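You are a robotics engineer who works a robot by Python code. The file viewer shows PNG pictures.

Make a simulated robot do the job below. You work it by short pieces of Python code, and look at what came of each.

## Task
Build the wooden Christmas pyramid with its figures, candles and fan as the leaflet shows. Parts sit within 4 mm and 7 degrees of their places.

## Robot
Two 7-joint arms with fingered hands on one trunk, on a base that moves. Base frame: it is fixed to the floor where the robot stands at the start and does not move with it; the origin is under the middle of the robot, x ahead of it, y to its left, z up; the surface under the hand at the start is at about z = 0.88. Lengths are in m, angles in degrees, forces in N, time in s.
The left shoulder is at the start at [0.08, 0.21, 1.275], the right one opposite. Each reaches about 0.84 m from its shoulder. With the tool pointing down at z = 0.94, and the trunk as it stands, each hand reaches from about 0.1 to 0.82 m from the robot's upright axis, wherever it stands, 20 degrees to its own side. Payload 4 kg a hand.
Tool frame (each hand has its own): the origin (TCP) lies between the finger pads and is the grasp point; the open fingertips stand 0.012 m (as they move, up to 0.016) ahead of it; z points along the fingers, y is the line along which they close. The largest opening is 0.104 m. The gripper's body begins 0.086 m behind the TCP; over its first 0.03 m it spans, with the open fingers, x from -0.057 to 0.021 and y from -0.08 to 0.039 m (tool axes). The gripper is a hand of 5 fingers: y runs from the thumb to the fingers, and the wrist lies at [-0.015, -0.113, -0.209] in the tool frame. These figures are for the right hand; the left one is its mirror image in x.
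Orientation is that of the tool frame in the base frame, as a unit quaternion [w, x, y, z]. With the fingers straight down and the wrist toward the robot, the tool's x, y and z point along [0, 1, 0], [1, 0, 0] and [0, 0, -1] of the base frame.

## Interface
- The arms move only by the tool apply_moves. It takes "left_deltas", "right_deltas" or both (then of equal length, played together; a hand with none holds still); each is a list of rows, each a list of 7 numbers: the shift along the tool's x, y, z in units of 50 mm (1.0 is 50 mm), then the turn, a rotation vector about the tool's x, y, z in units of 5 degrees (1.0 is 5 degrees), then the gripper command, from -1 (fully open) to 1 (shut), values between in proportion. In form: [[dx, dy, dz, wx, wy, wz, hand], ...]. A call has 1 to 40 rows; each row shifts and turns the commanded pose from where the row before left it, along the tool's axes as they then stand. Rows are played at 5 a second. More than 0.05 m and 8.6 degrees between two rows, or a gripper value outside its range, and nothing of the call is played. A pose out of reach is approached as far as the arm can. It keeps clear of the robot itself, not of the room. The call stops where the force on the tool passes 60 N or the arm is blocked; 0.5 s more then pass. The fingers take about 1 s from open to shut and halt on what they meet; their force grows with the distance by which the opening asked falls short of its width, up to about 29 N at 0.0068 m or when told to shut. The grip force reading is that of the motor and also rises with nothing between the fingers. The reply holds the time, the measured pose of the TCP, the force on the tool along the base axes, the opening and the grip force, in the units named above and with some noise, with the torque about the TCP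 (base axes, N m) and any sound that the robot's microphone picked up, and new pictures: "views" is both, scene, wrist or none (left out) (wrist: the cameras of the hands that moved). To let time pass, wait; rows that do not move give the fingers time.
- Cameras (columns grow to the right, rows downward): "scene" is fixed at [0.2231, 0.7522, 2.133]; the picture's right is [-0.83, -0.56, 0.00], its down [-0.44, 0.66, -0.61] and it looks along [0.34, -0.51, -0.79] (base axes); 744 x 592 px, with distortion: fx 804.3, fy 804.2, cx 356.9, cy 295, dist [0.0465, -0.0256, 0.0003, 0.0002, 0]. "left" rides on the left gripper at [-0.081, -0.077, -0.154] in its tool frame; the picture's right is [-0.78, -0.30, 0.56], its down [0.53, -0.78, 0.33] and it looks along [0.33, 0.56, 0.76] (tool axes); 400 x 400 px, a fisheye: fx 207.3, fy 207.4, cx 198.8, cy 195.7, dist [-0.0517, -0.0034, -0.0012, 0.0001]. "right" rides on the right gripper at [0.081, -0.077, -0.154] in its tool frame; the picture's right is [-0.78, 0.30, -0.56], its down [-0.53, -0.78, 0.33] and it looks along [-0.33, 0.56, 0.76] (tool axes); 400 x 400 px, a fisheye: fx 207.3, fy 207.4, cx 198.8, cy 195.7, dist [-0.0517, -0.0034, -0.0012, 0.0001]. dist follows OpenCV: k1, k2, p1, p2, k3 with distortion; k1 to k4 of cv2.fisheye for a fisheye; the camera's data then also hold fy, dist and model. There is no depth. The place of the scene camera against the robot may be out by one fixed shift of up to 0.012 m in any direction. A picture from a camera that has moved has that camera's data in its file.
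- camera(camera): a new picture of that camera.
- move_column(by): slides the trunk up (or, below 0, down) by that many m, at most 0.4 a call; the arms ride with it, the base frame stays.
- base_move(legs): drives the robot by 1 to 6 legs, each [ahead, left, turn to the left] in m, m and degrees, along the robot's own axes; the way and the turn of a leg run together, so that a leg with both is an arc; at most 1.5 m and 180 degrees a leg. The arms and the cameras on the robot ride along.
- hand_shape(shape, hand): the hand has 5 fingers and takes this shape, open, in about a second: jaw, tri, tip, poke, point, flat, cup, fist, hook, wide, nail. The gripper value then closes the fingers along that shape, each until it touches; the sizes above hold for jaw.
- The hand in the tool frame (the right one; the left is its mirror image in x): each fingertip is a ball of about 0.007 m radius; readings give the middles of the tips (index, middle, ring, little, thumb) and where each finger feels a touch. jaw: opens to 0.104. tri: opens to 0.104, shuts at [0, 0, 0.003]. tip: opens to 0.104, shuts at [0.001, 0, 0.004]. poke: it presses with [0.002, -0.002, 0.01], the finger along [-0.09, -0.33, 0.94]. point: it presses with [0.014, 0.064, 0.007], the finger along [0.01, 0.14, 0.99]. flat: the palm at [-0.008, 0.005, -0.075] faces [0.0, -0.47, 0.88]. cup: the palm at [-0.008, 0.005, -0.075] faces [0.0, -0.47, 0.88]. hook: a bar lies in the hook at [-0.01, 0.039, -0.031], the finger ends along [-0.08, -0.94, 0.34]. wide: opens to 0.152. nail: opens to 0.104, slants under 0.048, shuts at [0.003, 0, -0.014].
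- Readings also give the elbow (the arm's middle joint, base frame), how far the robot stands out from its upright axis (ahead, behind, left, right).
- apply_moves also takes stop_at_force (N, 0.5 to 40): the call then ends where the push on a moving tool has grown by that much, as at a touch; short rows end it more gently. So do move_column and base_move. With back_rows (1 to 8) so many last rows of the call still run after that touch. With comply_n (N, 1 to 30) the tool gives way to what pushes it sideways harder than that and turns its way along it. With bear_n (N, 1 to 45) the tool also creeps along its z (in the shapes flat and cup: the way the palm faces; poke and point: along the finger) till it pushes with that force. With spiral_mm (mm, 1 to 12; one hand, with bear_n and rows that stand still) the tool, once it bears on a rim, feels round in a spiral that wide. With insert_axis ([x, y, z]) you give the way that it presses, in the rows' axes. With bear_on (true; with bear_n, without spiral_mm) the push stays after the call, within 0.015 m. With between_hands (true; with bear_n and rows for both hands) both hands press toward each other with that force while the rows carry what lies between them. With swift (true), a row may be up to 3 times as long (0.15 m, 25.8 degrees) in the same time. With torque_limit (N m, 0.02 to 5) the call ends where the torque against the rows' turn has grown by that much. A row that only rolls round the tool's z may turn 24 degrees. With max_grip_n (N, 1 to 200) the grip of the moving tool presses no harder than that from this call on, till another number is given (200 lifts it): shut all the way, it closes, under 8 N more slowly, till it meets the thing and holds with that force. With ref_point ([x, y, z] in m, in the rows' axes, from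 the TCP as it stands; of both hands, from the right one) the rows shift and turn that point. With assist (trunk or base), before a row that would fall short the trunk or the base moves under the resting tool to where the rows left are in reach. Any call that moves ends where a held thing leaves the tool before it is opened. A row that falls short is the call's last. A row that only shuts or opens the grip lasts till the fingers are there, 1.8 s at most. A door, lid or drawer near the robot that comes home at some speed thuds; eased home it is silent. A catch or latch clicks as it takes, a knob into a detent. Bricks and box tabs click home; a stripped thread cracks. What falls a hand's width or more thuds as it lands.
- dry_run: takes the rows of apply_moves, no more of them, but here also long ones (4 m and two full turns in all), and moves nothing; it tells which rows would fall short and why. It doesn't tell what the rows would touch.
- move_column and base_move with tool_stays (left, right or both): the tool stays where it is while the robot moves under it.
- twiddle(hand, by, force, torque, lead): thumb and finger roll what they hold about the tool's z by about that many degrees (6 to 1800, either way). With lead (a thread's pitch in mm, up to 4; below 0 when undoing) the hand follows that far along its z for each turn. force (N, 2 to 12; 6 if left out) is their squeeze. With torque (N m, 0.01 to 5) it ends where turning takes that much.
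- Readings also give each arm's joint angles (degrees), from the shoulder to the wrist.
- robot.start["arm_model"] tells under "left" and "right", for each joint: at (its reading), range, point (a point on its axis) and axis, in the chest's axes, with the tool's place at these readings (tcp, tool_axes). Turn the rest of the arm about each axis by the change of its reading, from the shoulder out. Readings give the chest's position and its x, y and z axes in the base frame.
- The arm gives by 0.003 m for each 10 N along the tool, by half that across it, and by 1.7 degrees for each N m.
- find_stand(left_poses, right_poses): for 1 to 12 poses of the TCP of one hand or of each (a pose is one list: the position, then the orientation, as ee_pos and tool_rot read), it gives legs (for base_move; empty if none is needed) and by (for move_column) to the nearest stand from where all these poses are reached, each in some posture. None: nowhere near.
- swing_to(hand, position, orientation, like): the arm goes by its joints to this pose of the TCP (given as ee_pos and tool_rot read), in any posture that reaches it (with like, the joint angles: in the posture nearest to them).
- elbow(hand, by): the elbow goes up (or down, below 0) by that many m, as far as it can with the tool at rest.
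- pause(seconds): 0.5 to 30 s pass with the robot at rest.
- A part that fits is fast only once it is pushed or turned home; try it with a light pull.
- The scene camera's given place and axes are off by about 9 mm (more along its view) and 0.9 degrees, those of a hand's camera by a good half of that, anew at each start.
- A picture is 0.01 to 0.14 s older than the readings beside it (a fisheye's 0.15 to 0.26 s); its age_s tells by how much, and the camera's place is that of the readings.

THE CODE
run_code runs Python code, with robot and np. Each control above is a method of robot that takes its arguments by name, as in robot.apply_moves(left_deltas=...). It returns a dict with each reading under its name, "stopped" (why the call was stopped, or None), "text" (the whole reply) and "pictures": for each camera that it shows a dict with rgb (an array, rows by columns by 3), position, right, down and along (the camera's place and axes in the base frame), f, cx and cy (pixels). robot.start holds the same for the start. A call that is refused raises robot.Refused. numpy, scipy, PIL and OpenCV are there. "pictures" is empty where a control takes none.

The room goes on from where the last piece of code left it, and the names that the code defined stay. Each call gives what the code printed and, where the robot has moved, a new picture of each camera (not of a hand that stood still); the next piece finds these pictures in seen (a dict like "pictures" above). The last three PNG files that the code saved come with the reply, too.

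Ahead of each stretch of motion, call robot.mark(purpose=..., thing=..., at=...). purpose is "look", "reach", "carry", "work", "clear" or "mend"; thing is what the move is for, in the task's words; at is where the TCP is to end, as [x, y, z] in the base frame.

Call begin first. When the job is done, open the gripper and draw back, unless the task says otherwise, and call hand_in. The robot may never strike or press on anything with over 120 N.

Request:
begin()

```text
The code runs in /workdir/runs/start0.
t: 0.0
left_ee_pos: [0.5621, 0.1118, 1.1452]
left_tool_rot: [-0.001, 0.707, 0.707, 0.0]
left_force: [-0.3, 0.4, 0.4]
left_ft_torque: [0.0, 0.02, 0.03]
left_gripper_width: 0.1037
left_gripper_force: 0.1
left_shape: jaw
left_fingertips: [[-0.0068, 0.058, 0.0036], [0.0115, 0.0592, 0.0039], [0.0277, 0.0598, -0.0002], [0.043, 0.0573, -0.0188], [0.0, -0.0592, 0.0014]]
left_joint angles: [-29.2, 58.3, 22.5, 93.1, -26.5, -107.8, -7.2]
left_elbow: [0.2906, 0.0872, 1.1026]
right_ee_pos: [0.4798, -0.3487, 1.1162]
right_tool_rot: [0.0, 0.707, 0.707, 0.0]
right_force: [-0.6, 1.0, 0.3]
right_ft_torque: [-0.02, -0.03, -0.01]
right_gripper_width: 0.1037
right_gripper_force: 0.0
right_shape: jaw
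right_fingertips: [[0.0061, 0.0582, 0.0034], [-0.0107, 0.0595, 0.0043], [-0.0285, 0.0592, -0.0005], [-0.0426, 0.0565, -0.0189], [0.0, -0.059, 0.0025]]
right_joint angles: [37.9, 46.5, -11.7, 106.9, 27.2, -115.0, -7.1]
right_elbow: [0.2389, -0.3395, 1.0538]
trunk travel left (down, up): [-0.65, 0.19]
robot x, y, heading: [-0.0025, 0.0003, -0.2]
stands out: [0.639, 0.27, 0.297, 0.411]
chest position: [0.0031, -0.0006, 1.2746]
chest axes: [[1.0, 0.0, -0.0028], [0.0, 1.0, 0.001], [0.0028, -0.001, 1.0]]
at 0 s; pictures: scene, right, left
```

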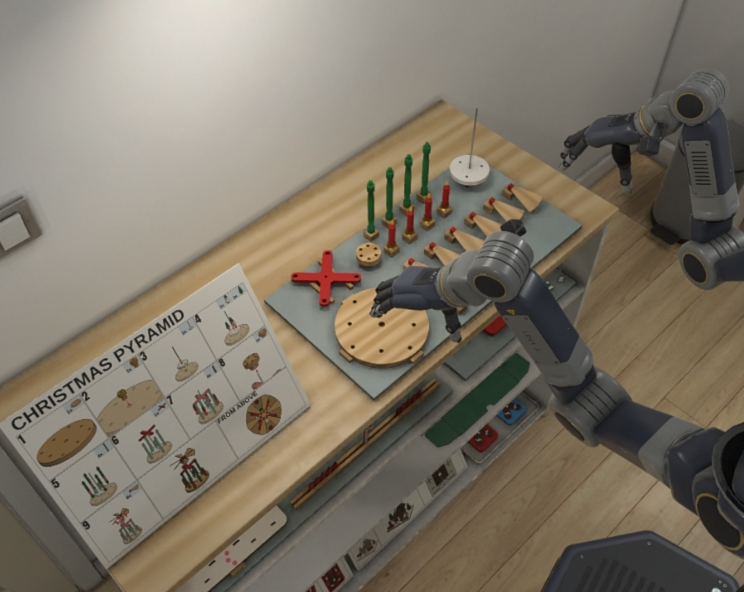

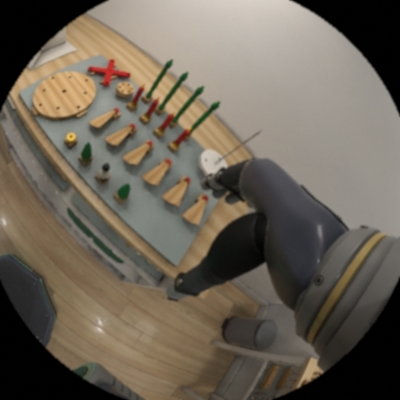

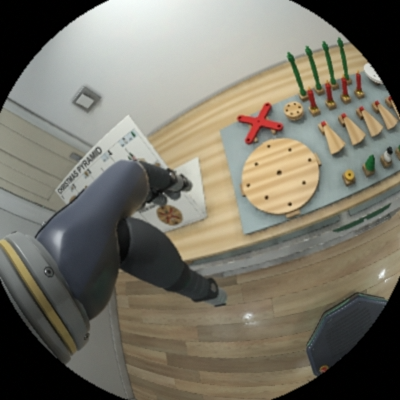

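```python
import numpy as np, cv2
from PIL import Image
print(robot.start.keys())
for k,v in robot.start['pictures'].items():
    print(k,{a:b for a,b in v.items() if a!='rgb'})
print(robot.start['arm_model'])
S=robot.start['pictures']
def crop(img,box,sc,name):
    x0,y0,x1,y1=box
    im=Image.fromarray(img[y0:y1,x0:x1]).resize((int((x1-x0)*sc),int((y1-y0)*sc)),Image.LANCZOS); im.save(name)
crop(S['scene']['rgb'],(0,250,320,580),4,'a.png')
crop(S['scene']['rgb'],(250,90,600,410),4,'b.png')
```

```text
dict_keys(['stopped', 'text', 't', 'left_ee_pos', 'left_tool_rot', 'left_force', 'left_ft_torque', 'left_gripper_width', 'left_gripper_force', 'left_shape', 'left_fingertips', 'left_joint angles', 'left_elbow', 'right_ee_pos', 'right_tool_rot', 'right_force', 'right_ft_torque', 'right_gripper_width', 'right_gripper_force', 'right_shape', 'right_fingertips', 'right_joint angles', 'right_elbow', 'trunk travel left (down, up)', 'robot x, y, heading', 'stands out', 'chest position', 'chest axes', 'pictures', 'arm_model'])
scene {'position': array([0.2231, 0.7522, 2.133 ]), 'right': array([-0.8287, -0.5596,  0.    ]), 'down': array([-0.4433,  0.6565, -0.6103]), 'along': array([ 0.3415, -0.5058, -0.7922]), 'f': 804.3, 'cx': 356.9, 'cy': 295.0, 'fy': 804.2, 'dist': array([ 0.0465, -0.0256,  0.0003,  0.0002,  0.    ]), 'model': 'radial', 'age_s': 0.117}
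right {'position': array([ 0.4017, -0.2688,  1.2712]), 'right': array([ 0.2968, -0.777 ,  0.5552]), 'down': array([-0.7762, -0.5349, -0.3337]), 'along': array([ 0.5562, -0.3319, -0.7619]), 'f': 207.3, 'cx': 198.8, 'cy': 195.7, 'fy': 207.4, 'dist': array([-0.0517, -0.0034, -0.0012,  0.0001]), 'model': 'fisheye', 'age_s': 0.227}
left {'position': array([0.4864, 0.0295, 1.3005]), 'right': array([-0.2969, -0.7751, -0.5578]), 'down': array([-0.7773,  0.5354, -0.3303]), 'along': array([ 0.5547,  0.3355, -0.7615]), 'f': 207.3, 'cx': 198.8, 'cy': 195.7, 'fy': 207.4, 'dist': array([-0.0517, -0.0034, -0.0012,  0.0001]), 'model': 'fisheye', 'age_s': 0.235}
{'left': {'at': [-29.16, 58.33, 22.48, 93.07, -26.53, -107.78, -7.22], 'range': [[-107.0, 107.0], [-66.0, 124.0], [-147.0, 147.0], [2.0, 147.0], [-164.0, 164.0], [-115.0, 115.0], [-172.0, 172.0]], 'point': [[0.0763, 0.2113, 0.0701], [0.0765, 0.2113, 0.0001], [0.1435, 0.1739, -0.0469], [0.2877, 0.0848, -0.1724], [0.3266, 0.1045, -0.0846], [0.4423, 0.1291, 0.0816], [0.4847, 0.129, 0.0259]], 'axis': [[-0.0028, 0.001, 1.0], [-0.4872, -0.8733, -0.0005], [-0.7447, 0.4152, 0.5226], [-0.2758, -0.9044, 0.3255], [-0.567, -0.1204, -0.8149], [0.1, -0.992, 0.077], [-0.6054, 0.0008, 0.7959]], 'slides': [False, False, False, False, False, False, False], 'tcp': [0.5567, 0.1139, -0.1271], 'tool_axes': [[0.0001, 1.0, -0.0009], [1.0, -0.0001, 0.0045], [0.0045, -0.0009, -1.0]]}, 'right': {'at': [37.85, 46.46, -11.68, 106.94, 27.2, -115.04, -7.12], 'range': [[-107.0, 107.0], [-66.0, 124.0], [-147.0, 147.0], [2.0, 147.0], [-164.0, 164.0], [-115.0, 115.0], [-172.0, 172.0]], 'point': [[0.0763, -0.2087, 0.0705], [0.0765, -0.2087, 0.0005], [0.1281, -0.2488, -0.0613], [0.2357, -0.3373, -0.2198], [0.2649, -0.3381, -0.1262], [0.3586, -0.3611, 0.0536], [0.401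, -0.361, -0.0021]], 'axis': [[0.0028, -0.001, -1.0], [-0.6136, -0.7896, -0.0009], [0.5743, -0.4455, -0.6868], [-0.4912, -0.8587, 0.1463], [0.4591, -0.1125, 0.8812], [-0.0984, -0.9923, -0.0754], [0.6056, 0.0004, -0.7958]], 'slides': [False, False, False, False, False, False, False], 'tcp': [0.473, -0.346, -0.1551], 'tool_axes': [[-0.0001, 1.0, 0.0004], [1.0, 0.0001, 0.0047], [0.0047, 0.0004, -1.0]]}}
at 0 s; pictures: a.png, b.png
```

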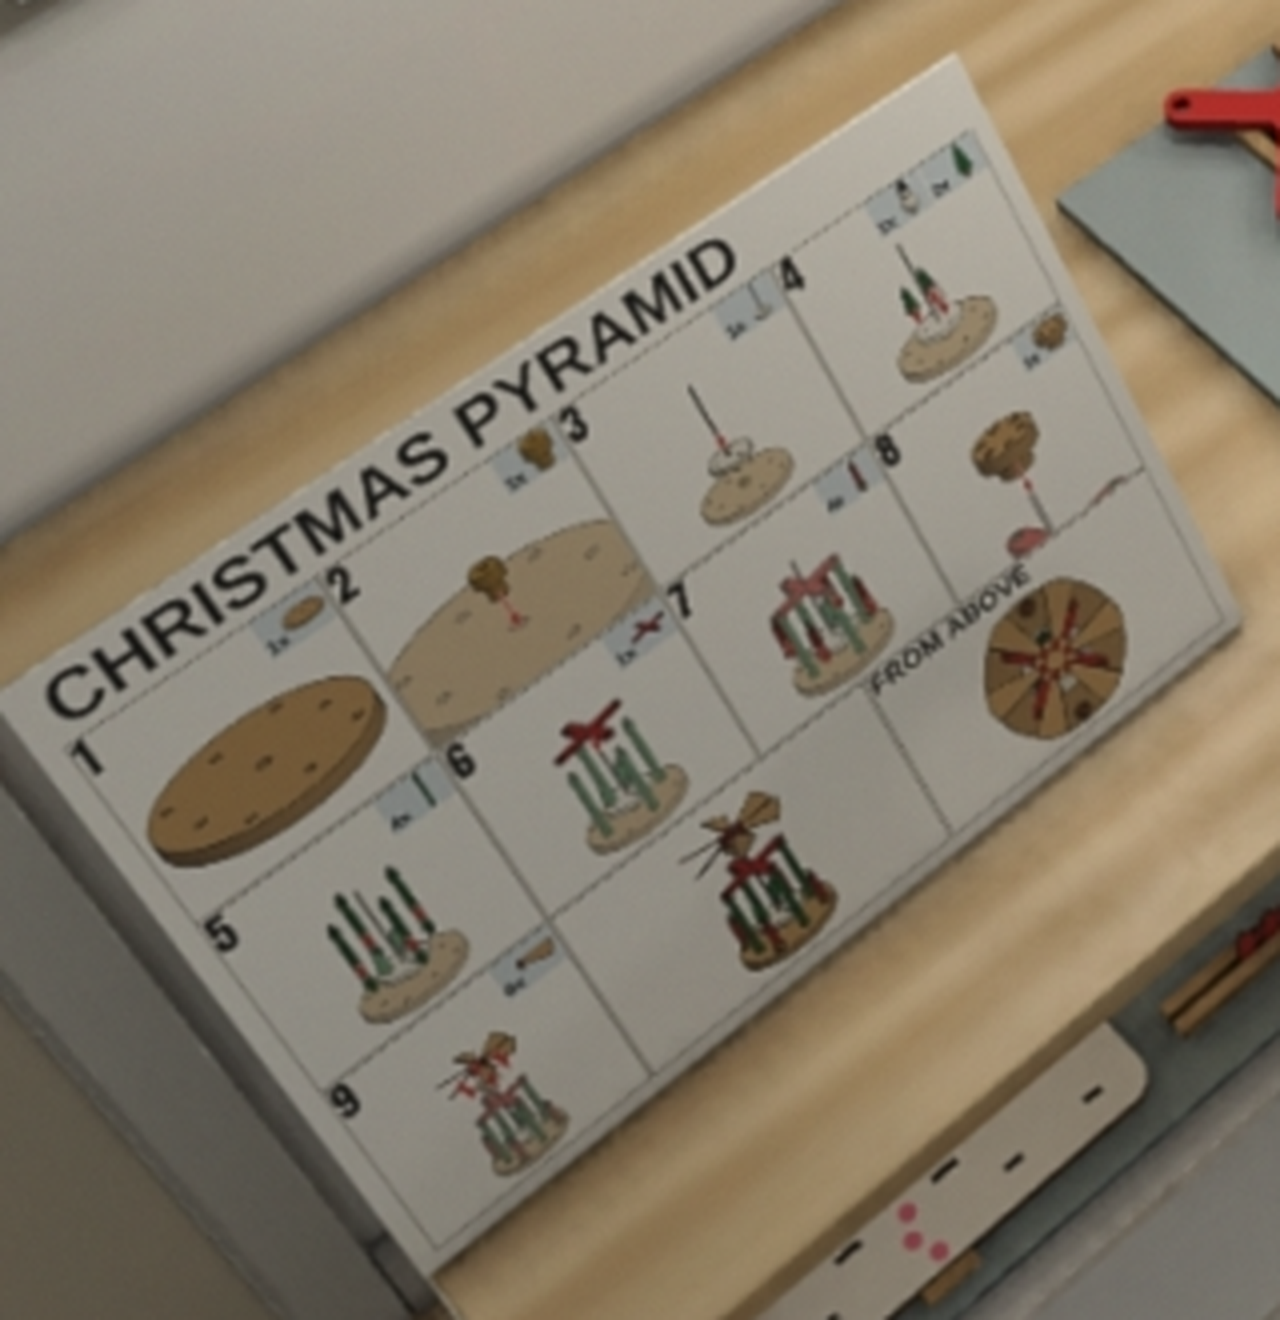

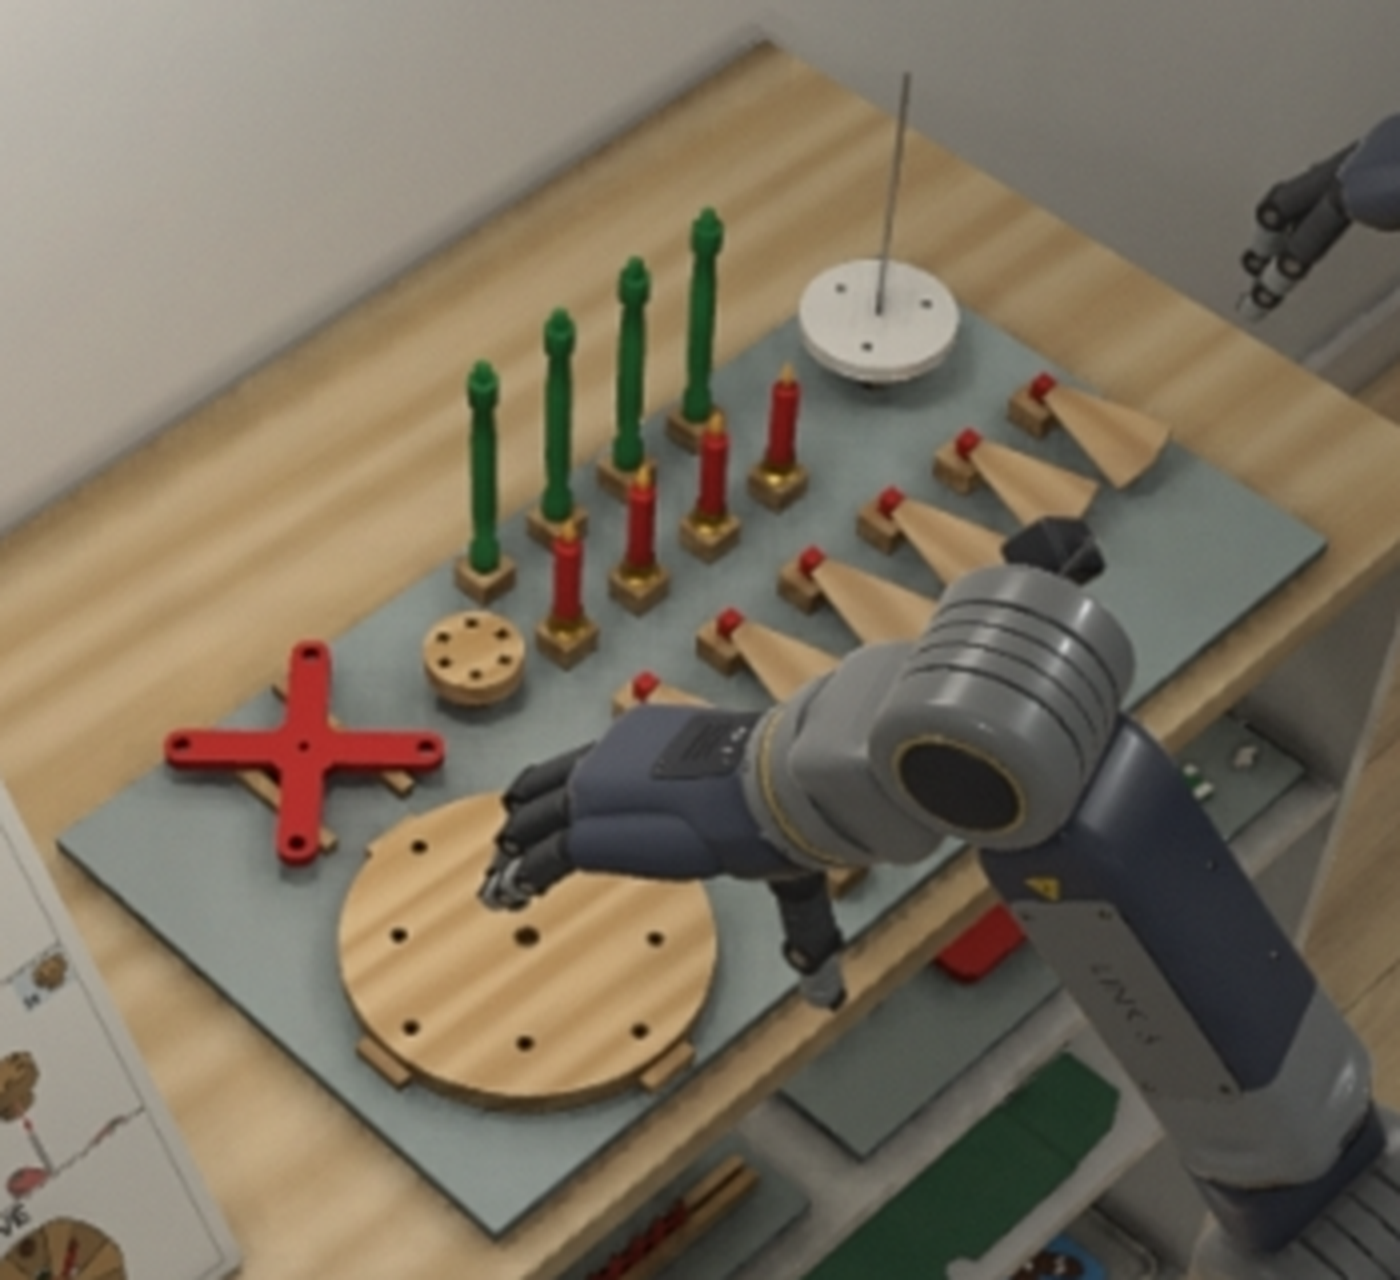

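```python
import time
def avgcam(name,n=8):
    acc=None
    for i in range(n):
        r=robot.camera(camera=name)
        p=r['pictures'][name]
        acc=p['rgb'].astype(np.float32) if acc is None else acc+p['rgb']
    q=dict(p); q['rgb']=np.clip(acc/n,0,255).astype(np.uint8); q['f32']=acc/n
    return q
t0=time.time()
S0=avgcam('scene',12); L0=avgcam('left',12); R0=avgcam('right',12)
print(time.time()-t0, robot.camera(camera='scene')['text'])
def cropc(img,box,sc,name,gamma=1.0):
    x0,y0,x1,y1=box
    a=img[y0:y1,x0:x1]
    a=cv2.resize(a.astype(np.float32),None,fx=sc,fy=sc,interpolation=cv2.INTER_CUBIC)
    a=np.clip(a,0,255)
    a=255*(a/255)**gamma
    Image.fromarray(a.astype(np.uint8)).save(name)
cropc(L0['f32'],(210,30,400,240),6,'a.png')
cropc(R0['f32'],(20,30,270,260),5,'b.png')
cropc(S0['f32'],(150,270,310,450),7,'c.png',0.7)
```

```text
15.700052976608276 taken
at 0 s; pictures: a.png, b.png, c.png
```

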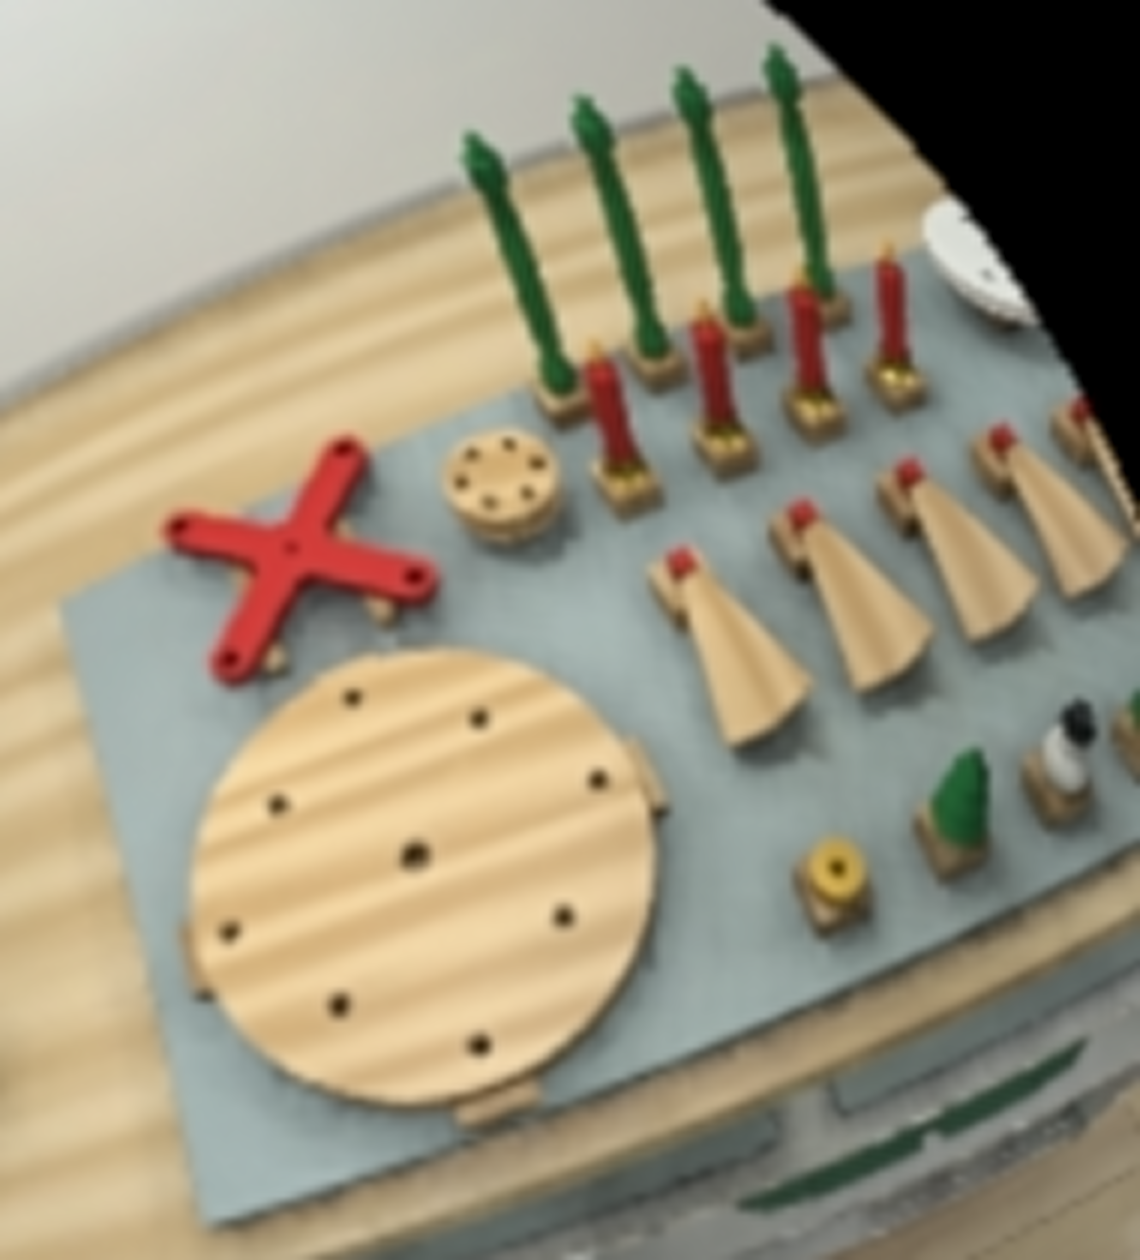

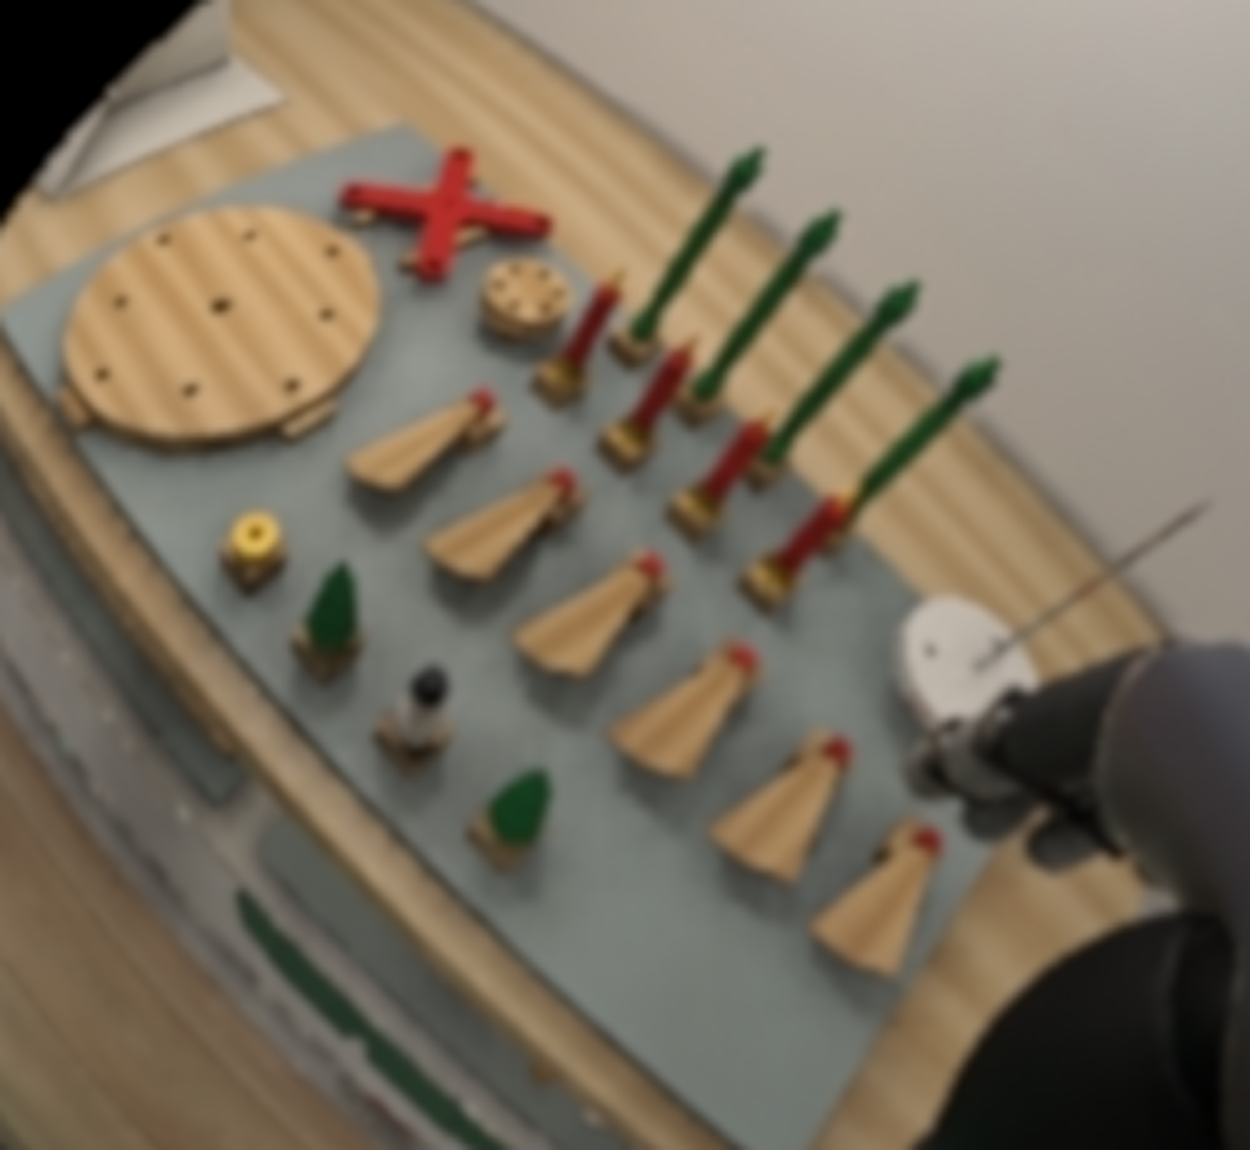

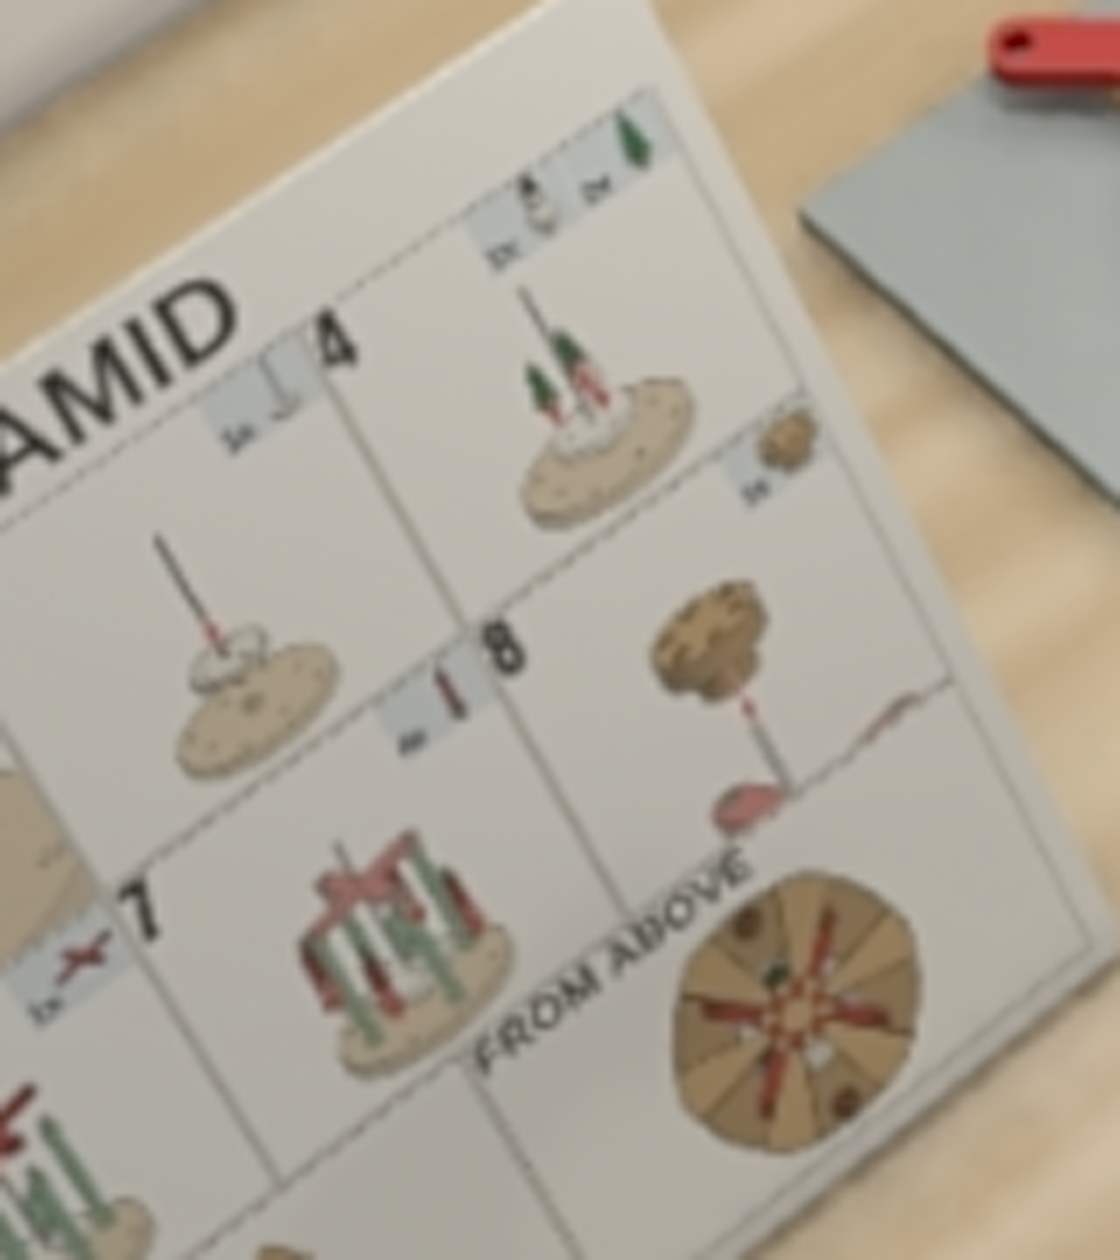

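```python
# leaflet corners in scene picture
src=np.float32([[0+0/4-4,250+690/4+1],[955/4,250+52/4],[1240/4,250+630/4],[437/4,250+1270/4]])
W,H=1800,1300
M=cv2.getPerspectiveTransform(src,np.float32([[0,0],[W,0],[W,H],[0,H]]))
a=cv2.warpPerspective(S0['f32'],M,(W,H),flags=cv2.INTER_CUBIC)
a=np.clip(a*1.45,0,255)
bl=cv2.GaussianBlur(a,(0,0),6)
a=np.clip(a+0.8*(a-bl),0,255)
Image.fromarray(a.astype(np.uint8)).save('a.png')
cropc(L0['f32'],(50,100,220,250),7,'b.png')
```

```text
at 0 s; pictures: a.png, b.png
```

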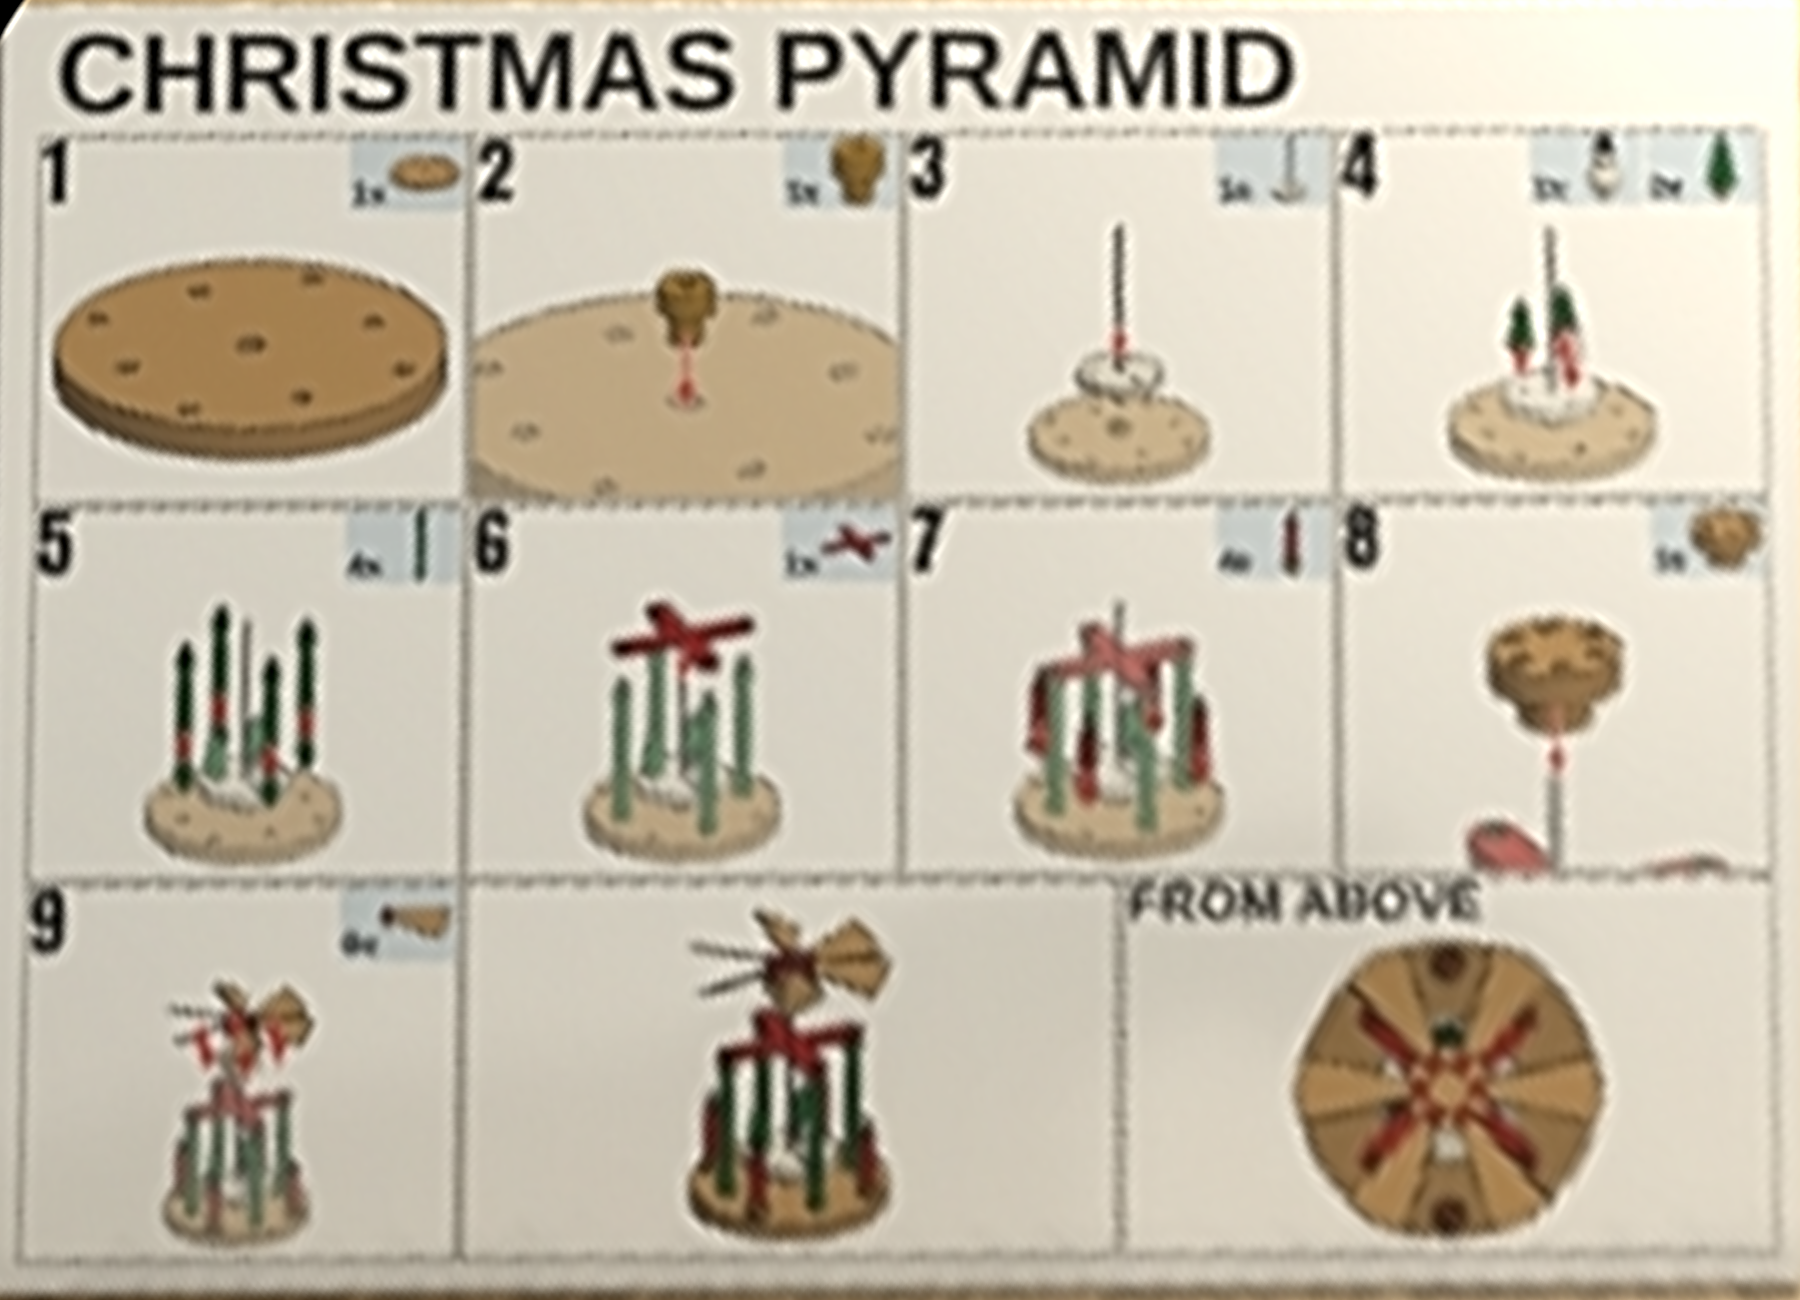

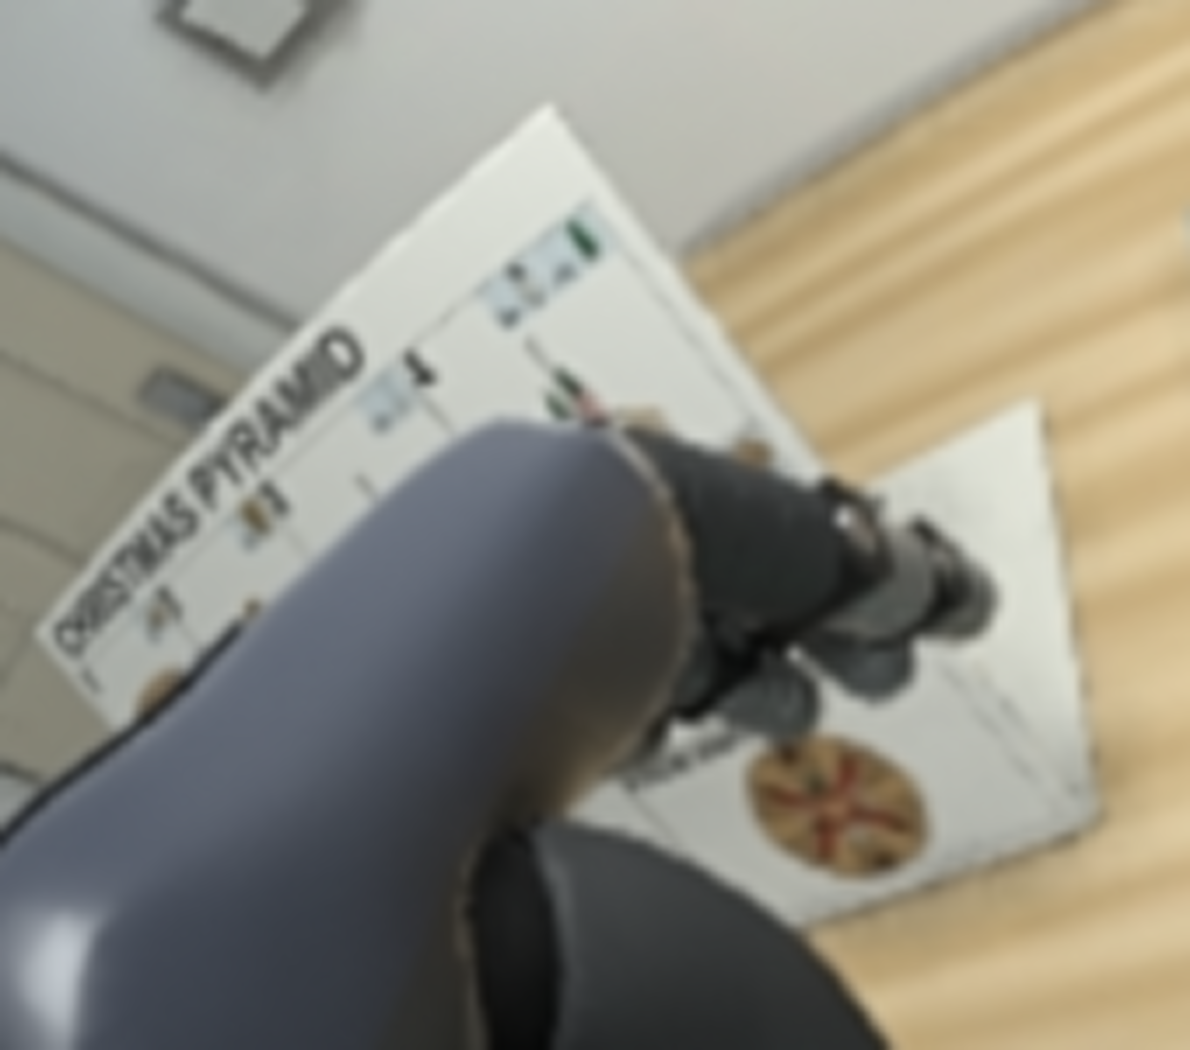

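```python
from scipy.spatial.transform import Rotation as Rot
from scipy.optimize import least_squares
np.set_printoptions(precision=4,suppress=True,linewidth=160)
def camR(c): 
    R=np.array([c['right'],c['down'],c['along']]).T
    u,s,vt=np.linalg.svd(R); return u@vt
def projc(c,Pc):
    Pc=np.atleast_2d(Pc); d=c['dist']
    if c['model']=='fisheye':
        r=np.hypot(Pc[:,0],Pc[:,1])+1e-12; th=np.arctan2(r,Pc[:,2])
        td=th*(1+d[0]*th**2+d[1]*th**4+d[2]*th**6+d[3]*th**8)
        x=Pc[:,0]/r*td; y=Pc[:,1]/r*td
    else:
        a=Pc[:,0]/Pc[:,2]; b=Pc[:,1]/Pc[:,2]; r2=a*a+b*b
        k=1+d[0]*r2+d[1]*r2**2+d[4]*r2**3
        x=a*k+2*d[2]*a*b+d[3]*(r2+2*a*a); y=b*k+d[2]*(r2+2*b*b)+2*d[3]*a*b
    return np.stack([c['f']*x+c['cx'],c['fy']*y+c['cy']],1)
def proj(c,P):
    P=np.atleast_2d(np.array(P,float))
    return projc(c,(P-c['position'])@camR(c))
def ray(c,uv):
    K=np.array([[c['f'],0,c['cx']],[0,c['fy'],c['cy']],[0,0,1]])
    if c['model']=='fisheye':
        x=(uv[0]-c['cx'])/c['f']; y=(uv[1]-c['cy'])/c['fy']; td=np.hypot(x,y)+1e-12; th=td; d=c['dist']
        for i in range(30): th=td/(1+d[0]*th**2+d[1]*th**4+d[2]*th**6+d[3]*th**8)
        v=np.array([x/td*np.sin(th),y/td*np.sin(th),np.cos(th)])
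    else:
        p=cv2.undistortPoints(np.array([[uv]],float),K,np.array(c['dist']))[0,0]; v=np.array([p[0],p[1],1]); v/=np.linalg.norm(v)
    return camR(c)@v
def atz(c,uv,z):
    d=ray(c,uv); return c['position']+d*(z-c['position'][2])/d[2]
def tri(obs):
    A=np.zeros((3,3)); b=np.zeros(3)
    for c,uv in obs:
        d=ray(c,uv); Mx=np.eye(3)-np.outer(d,d); A+=Mx; b+=Mx@c['position']
    P=np.linalg.solve(A,b)
    return P,[ (proj(c,P)[0]-uv).round(1) for c,uv in obs]
def U(box,sc): return lambda x,y: np.array([box[0]+(x+.5)/sc-.5,box[1]+(y+.5)/sc-.5])
us=U((250,90),4); ul=U((210,30),6); ur=U((20,30),5)
def blob(c,uv,rad=3,dark=True):
    g=c['f32'].mean(2) if 'f32' in c else c['rgb'].astype(float).mean(2)
    uv=np.array(uv,float)
    for it in range(4):
        x0,y0=int(round(uv[0])),int(round(uv[1])); R=int(np.ceil(rad))+2
        ys,xs=np.mgrid[y0-R:y0+R+1,x0-R:x0+R+1]; p=g[y0-R:y0+R+1,x0-R:x0+R+1]
        d=np.hypot(xs-uv[0],ys-uv[1]); ring=(d>rad)&(d<=rad+1.5)
        bg=np.median(p[ring]); w=(bg-p) if dark else (p-bg)
        w=np.clip(w-0.25*w[d<=rad].max(),0,None)*(d<=rad)
        uv=np.array([(w*xs).sum(),(w*ys).sum()])/w.sum()
    return uv
pts0={
'bc':(us(526,936),ul(415,855),ur(221,305)),
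'c_far':(us(419,847),ul(352,697),ur(333,251)),
'p_fl':(us(399,935),ul(278,804),ur(250,236)),
'c_left':(us(411,1027),ul(230,932),ur(164,239)),
'p_nl':(us(525,1043),ul(339,1005),ur(120,301)),
'c_near':(us(640,1031),ul(479,1045),ur(102,374)),
'p_nr':(us(655,939),ul(564,916),ur(190,389)),
'c_right':(None,ul(598,779),ur(292,385)),
'p_fr':(None,ul(479,718),ur(327,314)),
}
cams0=[S0,L0,R0]
for k,v in pts0.items():
    v=[None if u is None else blob(c,u,2.6) for c,u in zip(cams0,v)]; pts0[k]=v
    print(k,*tri([(c,u) for c,u in zip(cams0,v) if u is not None]), tri([(c,u) for c,u in zip(cams0[1:],v[1:])])[0])
```

```text
bc [0.6893 0.0025 0.9121] [array([-6.6, -4. ]), array([5.6, 2.5]), array([-2.5, -0.4])] [0.7094 0.0093 0.8943]
c_far [ 0.7588 -0.0131  0.9139] [array([-5.6, -4.1]), array([5.4, 2.2]), array([-2.4, -0.8])] [ 0.7832 -0.0072  0.895 ]
p_fl [0.7384 0.0344 0.9126] [array([-5.9, -4.3]), array([5.5, 2.4]), array([-2.3, -0.7])] [0.7622 0.0431 0.8932]
c_left [0.7062 0.0738 0.9113] [array([-6.7, -4.6]), array([5.6, 2.3]), array([-2.6, -0.3])] [0.7294 0.0853 0.8907]
p_nl [0.6581 0.053  0.9107] [array([-7.1, -3.9]), array([5.8, 2.4]), array([-2.5, -0.2])] [0.6772 0.0629 0.8917]
c_near [0.6191 0.0185 0.9099] [array([-7.6, -3.7]), array([5.7, 2.2]), array([-2.8,  0.5])] [0.6352 0.0261 0.8935]
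p_nr [ 0.6392 -0.0291  0.911 ] [array([-7.1, -3.5]), array([5.6, 2.3]), array([-2.6,  0.2])] [ 0.6556 -0.0238  0.8952]
c_right [ 0.6905 -0.0648  0.8965] [array([0.2, 0.8]), array([ 0.6, -0.5])] [ 0.6905 -0.0648  0.8965]
p_fr [ 0.7414 -0.0429  0.8963] [array([0.3, 0.8]), array([ 0.6, -0.5])] [ 0.7414 -0.0429  0.8963]
at 0 s; pictures: none, as the robot has not moved
```

```python
for i in range(3):
    r=robot.camera(camera='right'); p=r['pictures']['right']; print(r.keys(), p['position'],p['right'],p['along'],p['age_s'])
r=robot.dry_run(right_deltas=[[0,2,2,0,0,0,-1]]); print(r['text']); print(r.keys())
print([m for m in dir(robot) if not m.startswith('_')])
others={
'bearing':(None,ul(837,868),ur(255,533)),
'tree1top':(None,ul(975,752),ur(343,566)),
'snowhat':(None,ul(1080,712),ur(431,682)),
'hub':(us(474,649),ul(500,473),ur(525,285)),
'cross':(us(304,746),ul(291,547),ur(447,210)),
'pil1':(us(483,365),ul(472,136),ur(760,150)),
'pil2':(us(560,313),ul(582,98),ur(836,214)),
'pil3':(us(634,260),ul(683,70),ur(915,286)),
'pil4':(us(708,211),ul(773,48),ur(996,362)),
'can1':(us(569,523),ul(596,343),ur(622,273)),
'can4':(us(787,367),ul(887,246),ur(855,492)),
'bl1':(us(645,683),ul(681,560),ur(484,400)),
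'bl2':(us(730,619),ul(802,513),ur(563,480)),
'bl3':(us(812,557),ul(908,470),ur(651,565)),
'bl4':(us(891,498),ul(1003,436),ur(744,657)),
'bl5':(us(968,440),ul(1083,410),ur(838,749)),
'rodtop':(us(907,73),None,ur(1208,503)),
'rodbot':(us(880,313),None,ur(976,672)),
'matFL':(us(57,844),ul(60,603),ur(404,122)),
'matNL':(us(497,1233),ul(210,1222),ur(0,315)),
}
for k,v in others.items():
    print(k,*tri([(c,u) for c,u in zip(cams0,v) if u is not None]), tri([(c,u) for c,u in zip(cams0[1:],v[1:])])[0] if v[1] is not None else '')
```

```text
dict_keys(['stopped', 'text', 'taken', 'pictures']) [ 0.4017 -0.2688  1.2712] [ 0.2968 -0.777   0.5552] [ 0.5562 -0.3319 -0.7619] 0.227
dict_keys(['stopped', 'text', 'taken', 'pictures']) [ 0.4017 -0.2688  1.2712] [ 0.2968 -0.777   0.5552] [ 0.5562 -0.3319 -0.7619] 0.227
dict_keys(['stopped', 'text', 'taken', 'pictures']) [ 0.4017 -0.2688  1.2712] [ 0.2968 -0.777   0.5552] [ 0.5562 -0.3319 -0.7619] 0.227
every row is in reach
right fingertips at the last pose, as now bent (base frame): [[0.636, -0.341, 1.014], [0.637, -0.358, 1.013], [0.637, -0.375, 1.017], [0.635, -0.39, 1.036], [0.519, -0.347, 1.015]]
dict_keys(['stopped', 'text', 'every row is in reach', 'right fingertips at the last pose, as now bent (base frame)', 'pictures'])
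['Refused', 'start']
bearing [ 0.6069 -0.1156  0.9089] [array([0., 0.]), array([ 0., -0.])] [ 0.6069 -0.1156  0.9089]
tree1top [ 0.5942 -0.17    0.9495] [array([0. , 0.1]), array([ 0.1, -0.1])] [ 0.5942 -0.17    0.9495]
snowhat [ 0.581  -0.224   0.9417] [array([0.1, 0.4]), array([ 0.3, -0.3])] [ 0.581  -0.224   0.9417]
hub [ 0.7944 -0.1178  0.9327] [array([-4.4, -3.5]), array([4.6, 2. ]), array([-2., -1.])] [ 0.8165 -0.1175  0.918 ]
cross [ 0.8382 -0.0332  0.9142] [array([-4.6, -3.9]), array([5.2, 2.4]), array([-1.7, -1.6])] [ 0.8676 -0.0283  0.8942]
pil1 [ 0.8296 -0.1791  1.0531] [array([-3.7, -2. ]), array([5.1, 1.5]), array([-1.4, -1.9])] [ 0.8526 -0.1811  1.0429]
pil2 [ 0.8178 -0.2283  1.0537] [array([-3.8, -1.7]), array([5. , 1.6]), array([-1.2, -1.9])] [ 0.8398 -0.232   1.0438]
pil3 [ 0.807  -0.2777  1.0538] [array([-3.9, -0.9]), array([4.6, 1.4]), array([-0.8, -1.8])] [ 0.8277 -0.2828  1.0436]
pil4 [ 0.7948 -0.3259  1.0551] [array([-4.2, -0.7]), array([4.5, 1.3]), array([-0.7, -1.6])] [ 0.8158 -0.3331  1.0444]
can1 [ 0.773  -0.1677  0.9888] [array([-4.5, -2.4]), array([5. , 1.5]), array([-2. , -1.2])] [ 0.7939 -0.1689  0.9759]
can4 [ 0.7378 -0.3139  0.991 ] [array([-4.9, -1.3]), array([4.3, 1.1]), array([-1.7, -0.7])] [ 0.7575 -0.3207  0.9772]
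bl1 [ 0.7183 -0.1501  0.9253] [array([-5.9, -3.4]), array([5.2, 2.1]), array([-2.5, -0.5])] [ 0.7386 -0.1505  0.9095]
bl2 [ 0.7038 -0.2066  0.927 ] [array([-5.9, -2.8]), array([5. , 1.9]), array([-2.4, -0.4])] [ 0.7231 -0.209   0.9112]
bl3 [ 0.6899 -0.2625  0.9295] [array([-6.1, -2.5]), array([4.8, 1.8]), array([-2.3, -0.2])] [ 0.709  -0.2671  0.9133]
bl4 [ 0.676  -0.3187  0.9308] [array([-6.1, -2.2]), array([4.2, 1.6]), array([-2.2,  0.2])] [ 0.6938 -0.3253  0.9151]
bl5 [ 0.662  -0.3737  0.9326] [array([-6.2, -1.6]), array([3.7, 1. ]), array([-2.2,  0.7])] [ 0.6794 -0.3825  0.9163]
rodtop [ 0.7296 -0.4138  1.1061] [array([-0.3,  1.2]), array([ 1.2, -0. ])] 
rodbot [ 0.7234 -0.4103  0.9607] [array([-0.1, -1.6]), array([-1.4,  0.4])] 
matFL [0.9128 0.0677 0.896 ] [array([-4.1, -5.7]), array([4. , 2.4]), array([-2. , -0.9])] [0.9445 0.076  0.8782]
matNL [0.6231 0.1323 0.8885] [array([-8.3, -4.7]), array([5.7, 2.4]), array([-2.7,  0.4])] [0.6423 0.1478 0.8663]
at 0 s; pictures: scene
```

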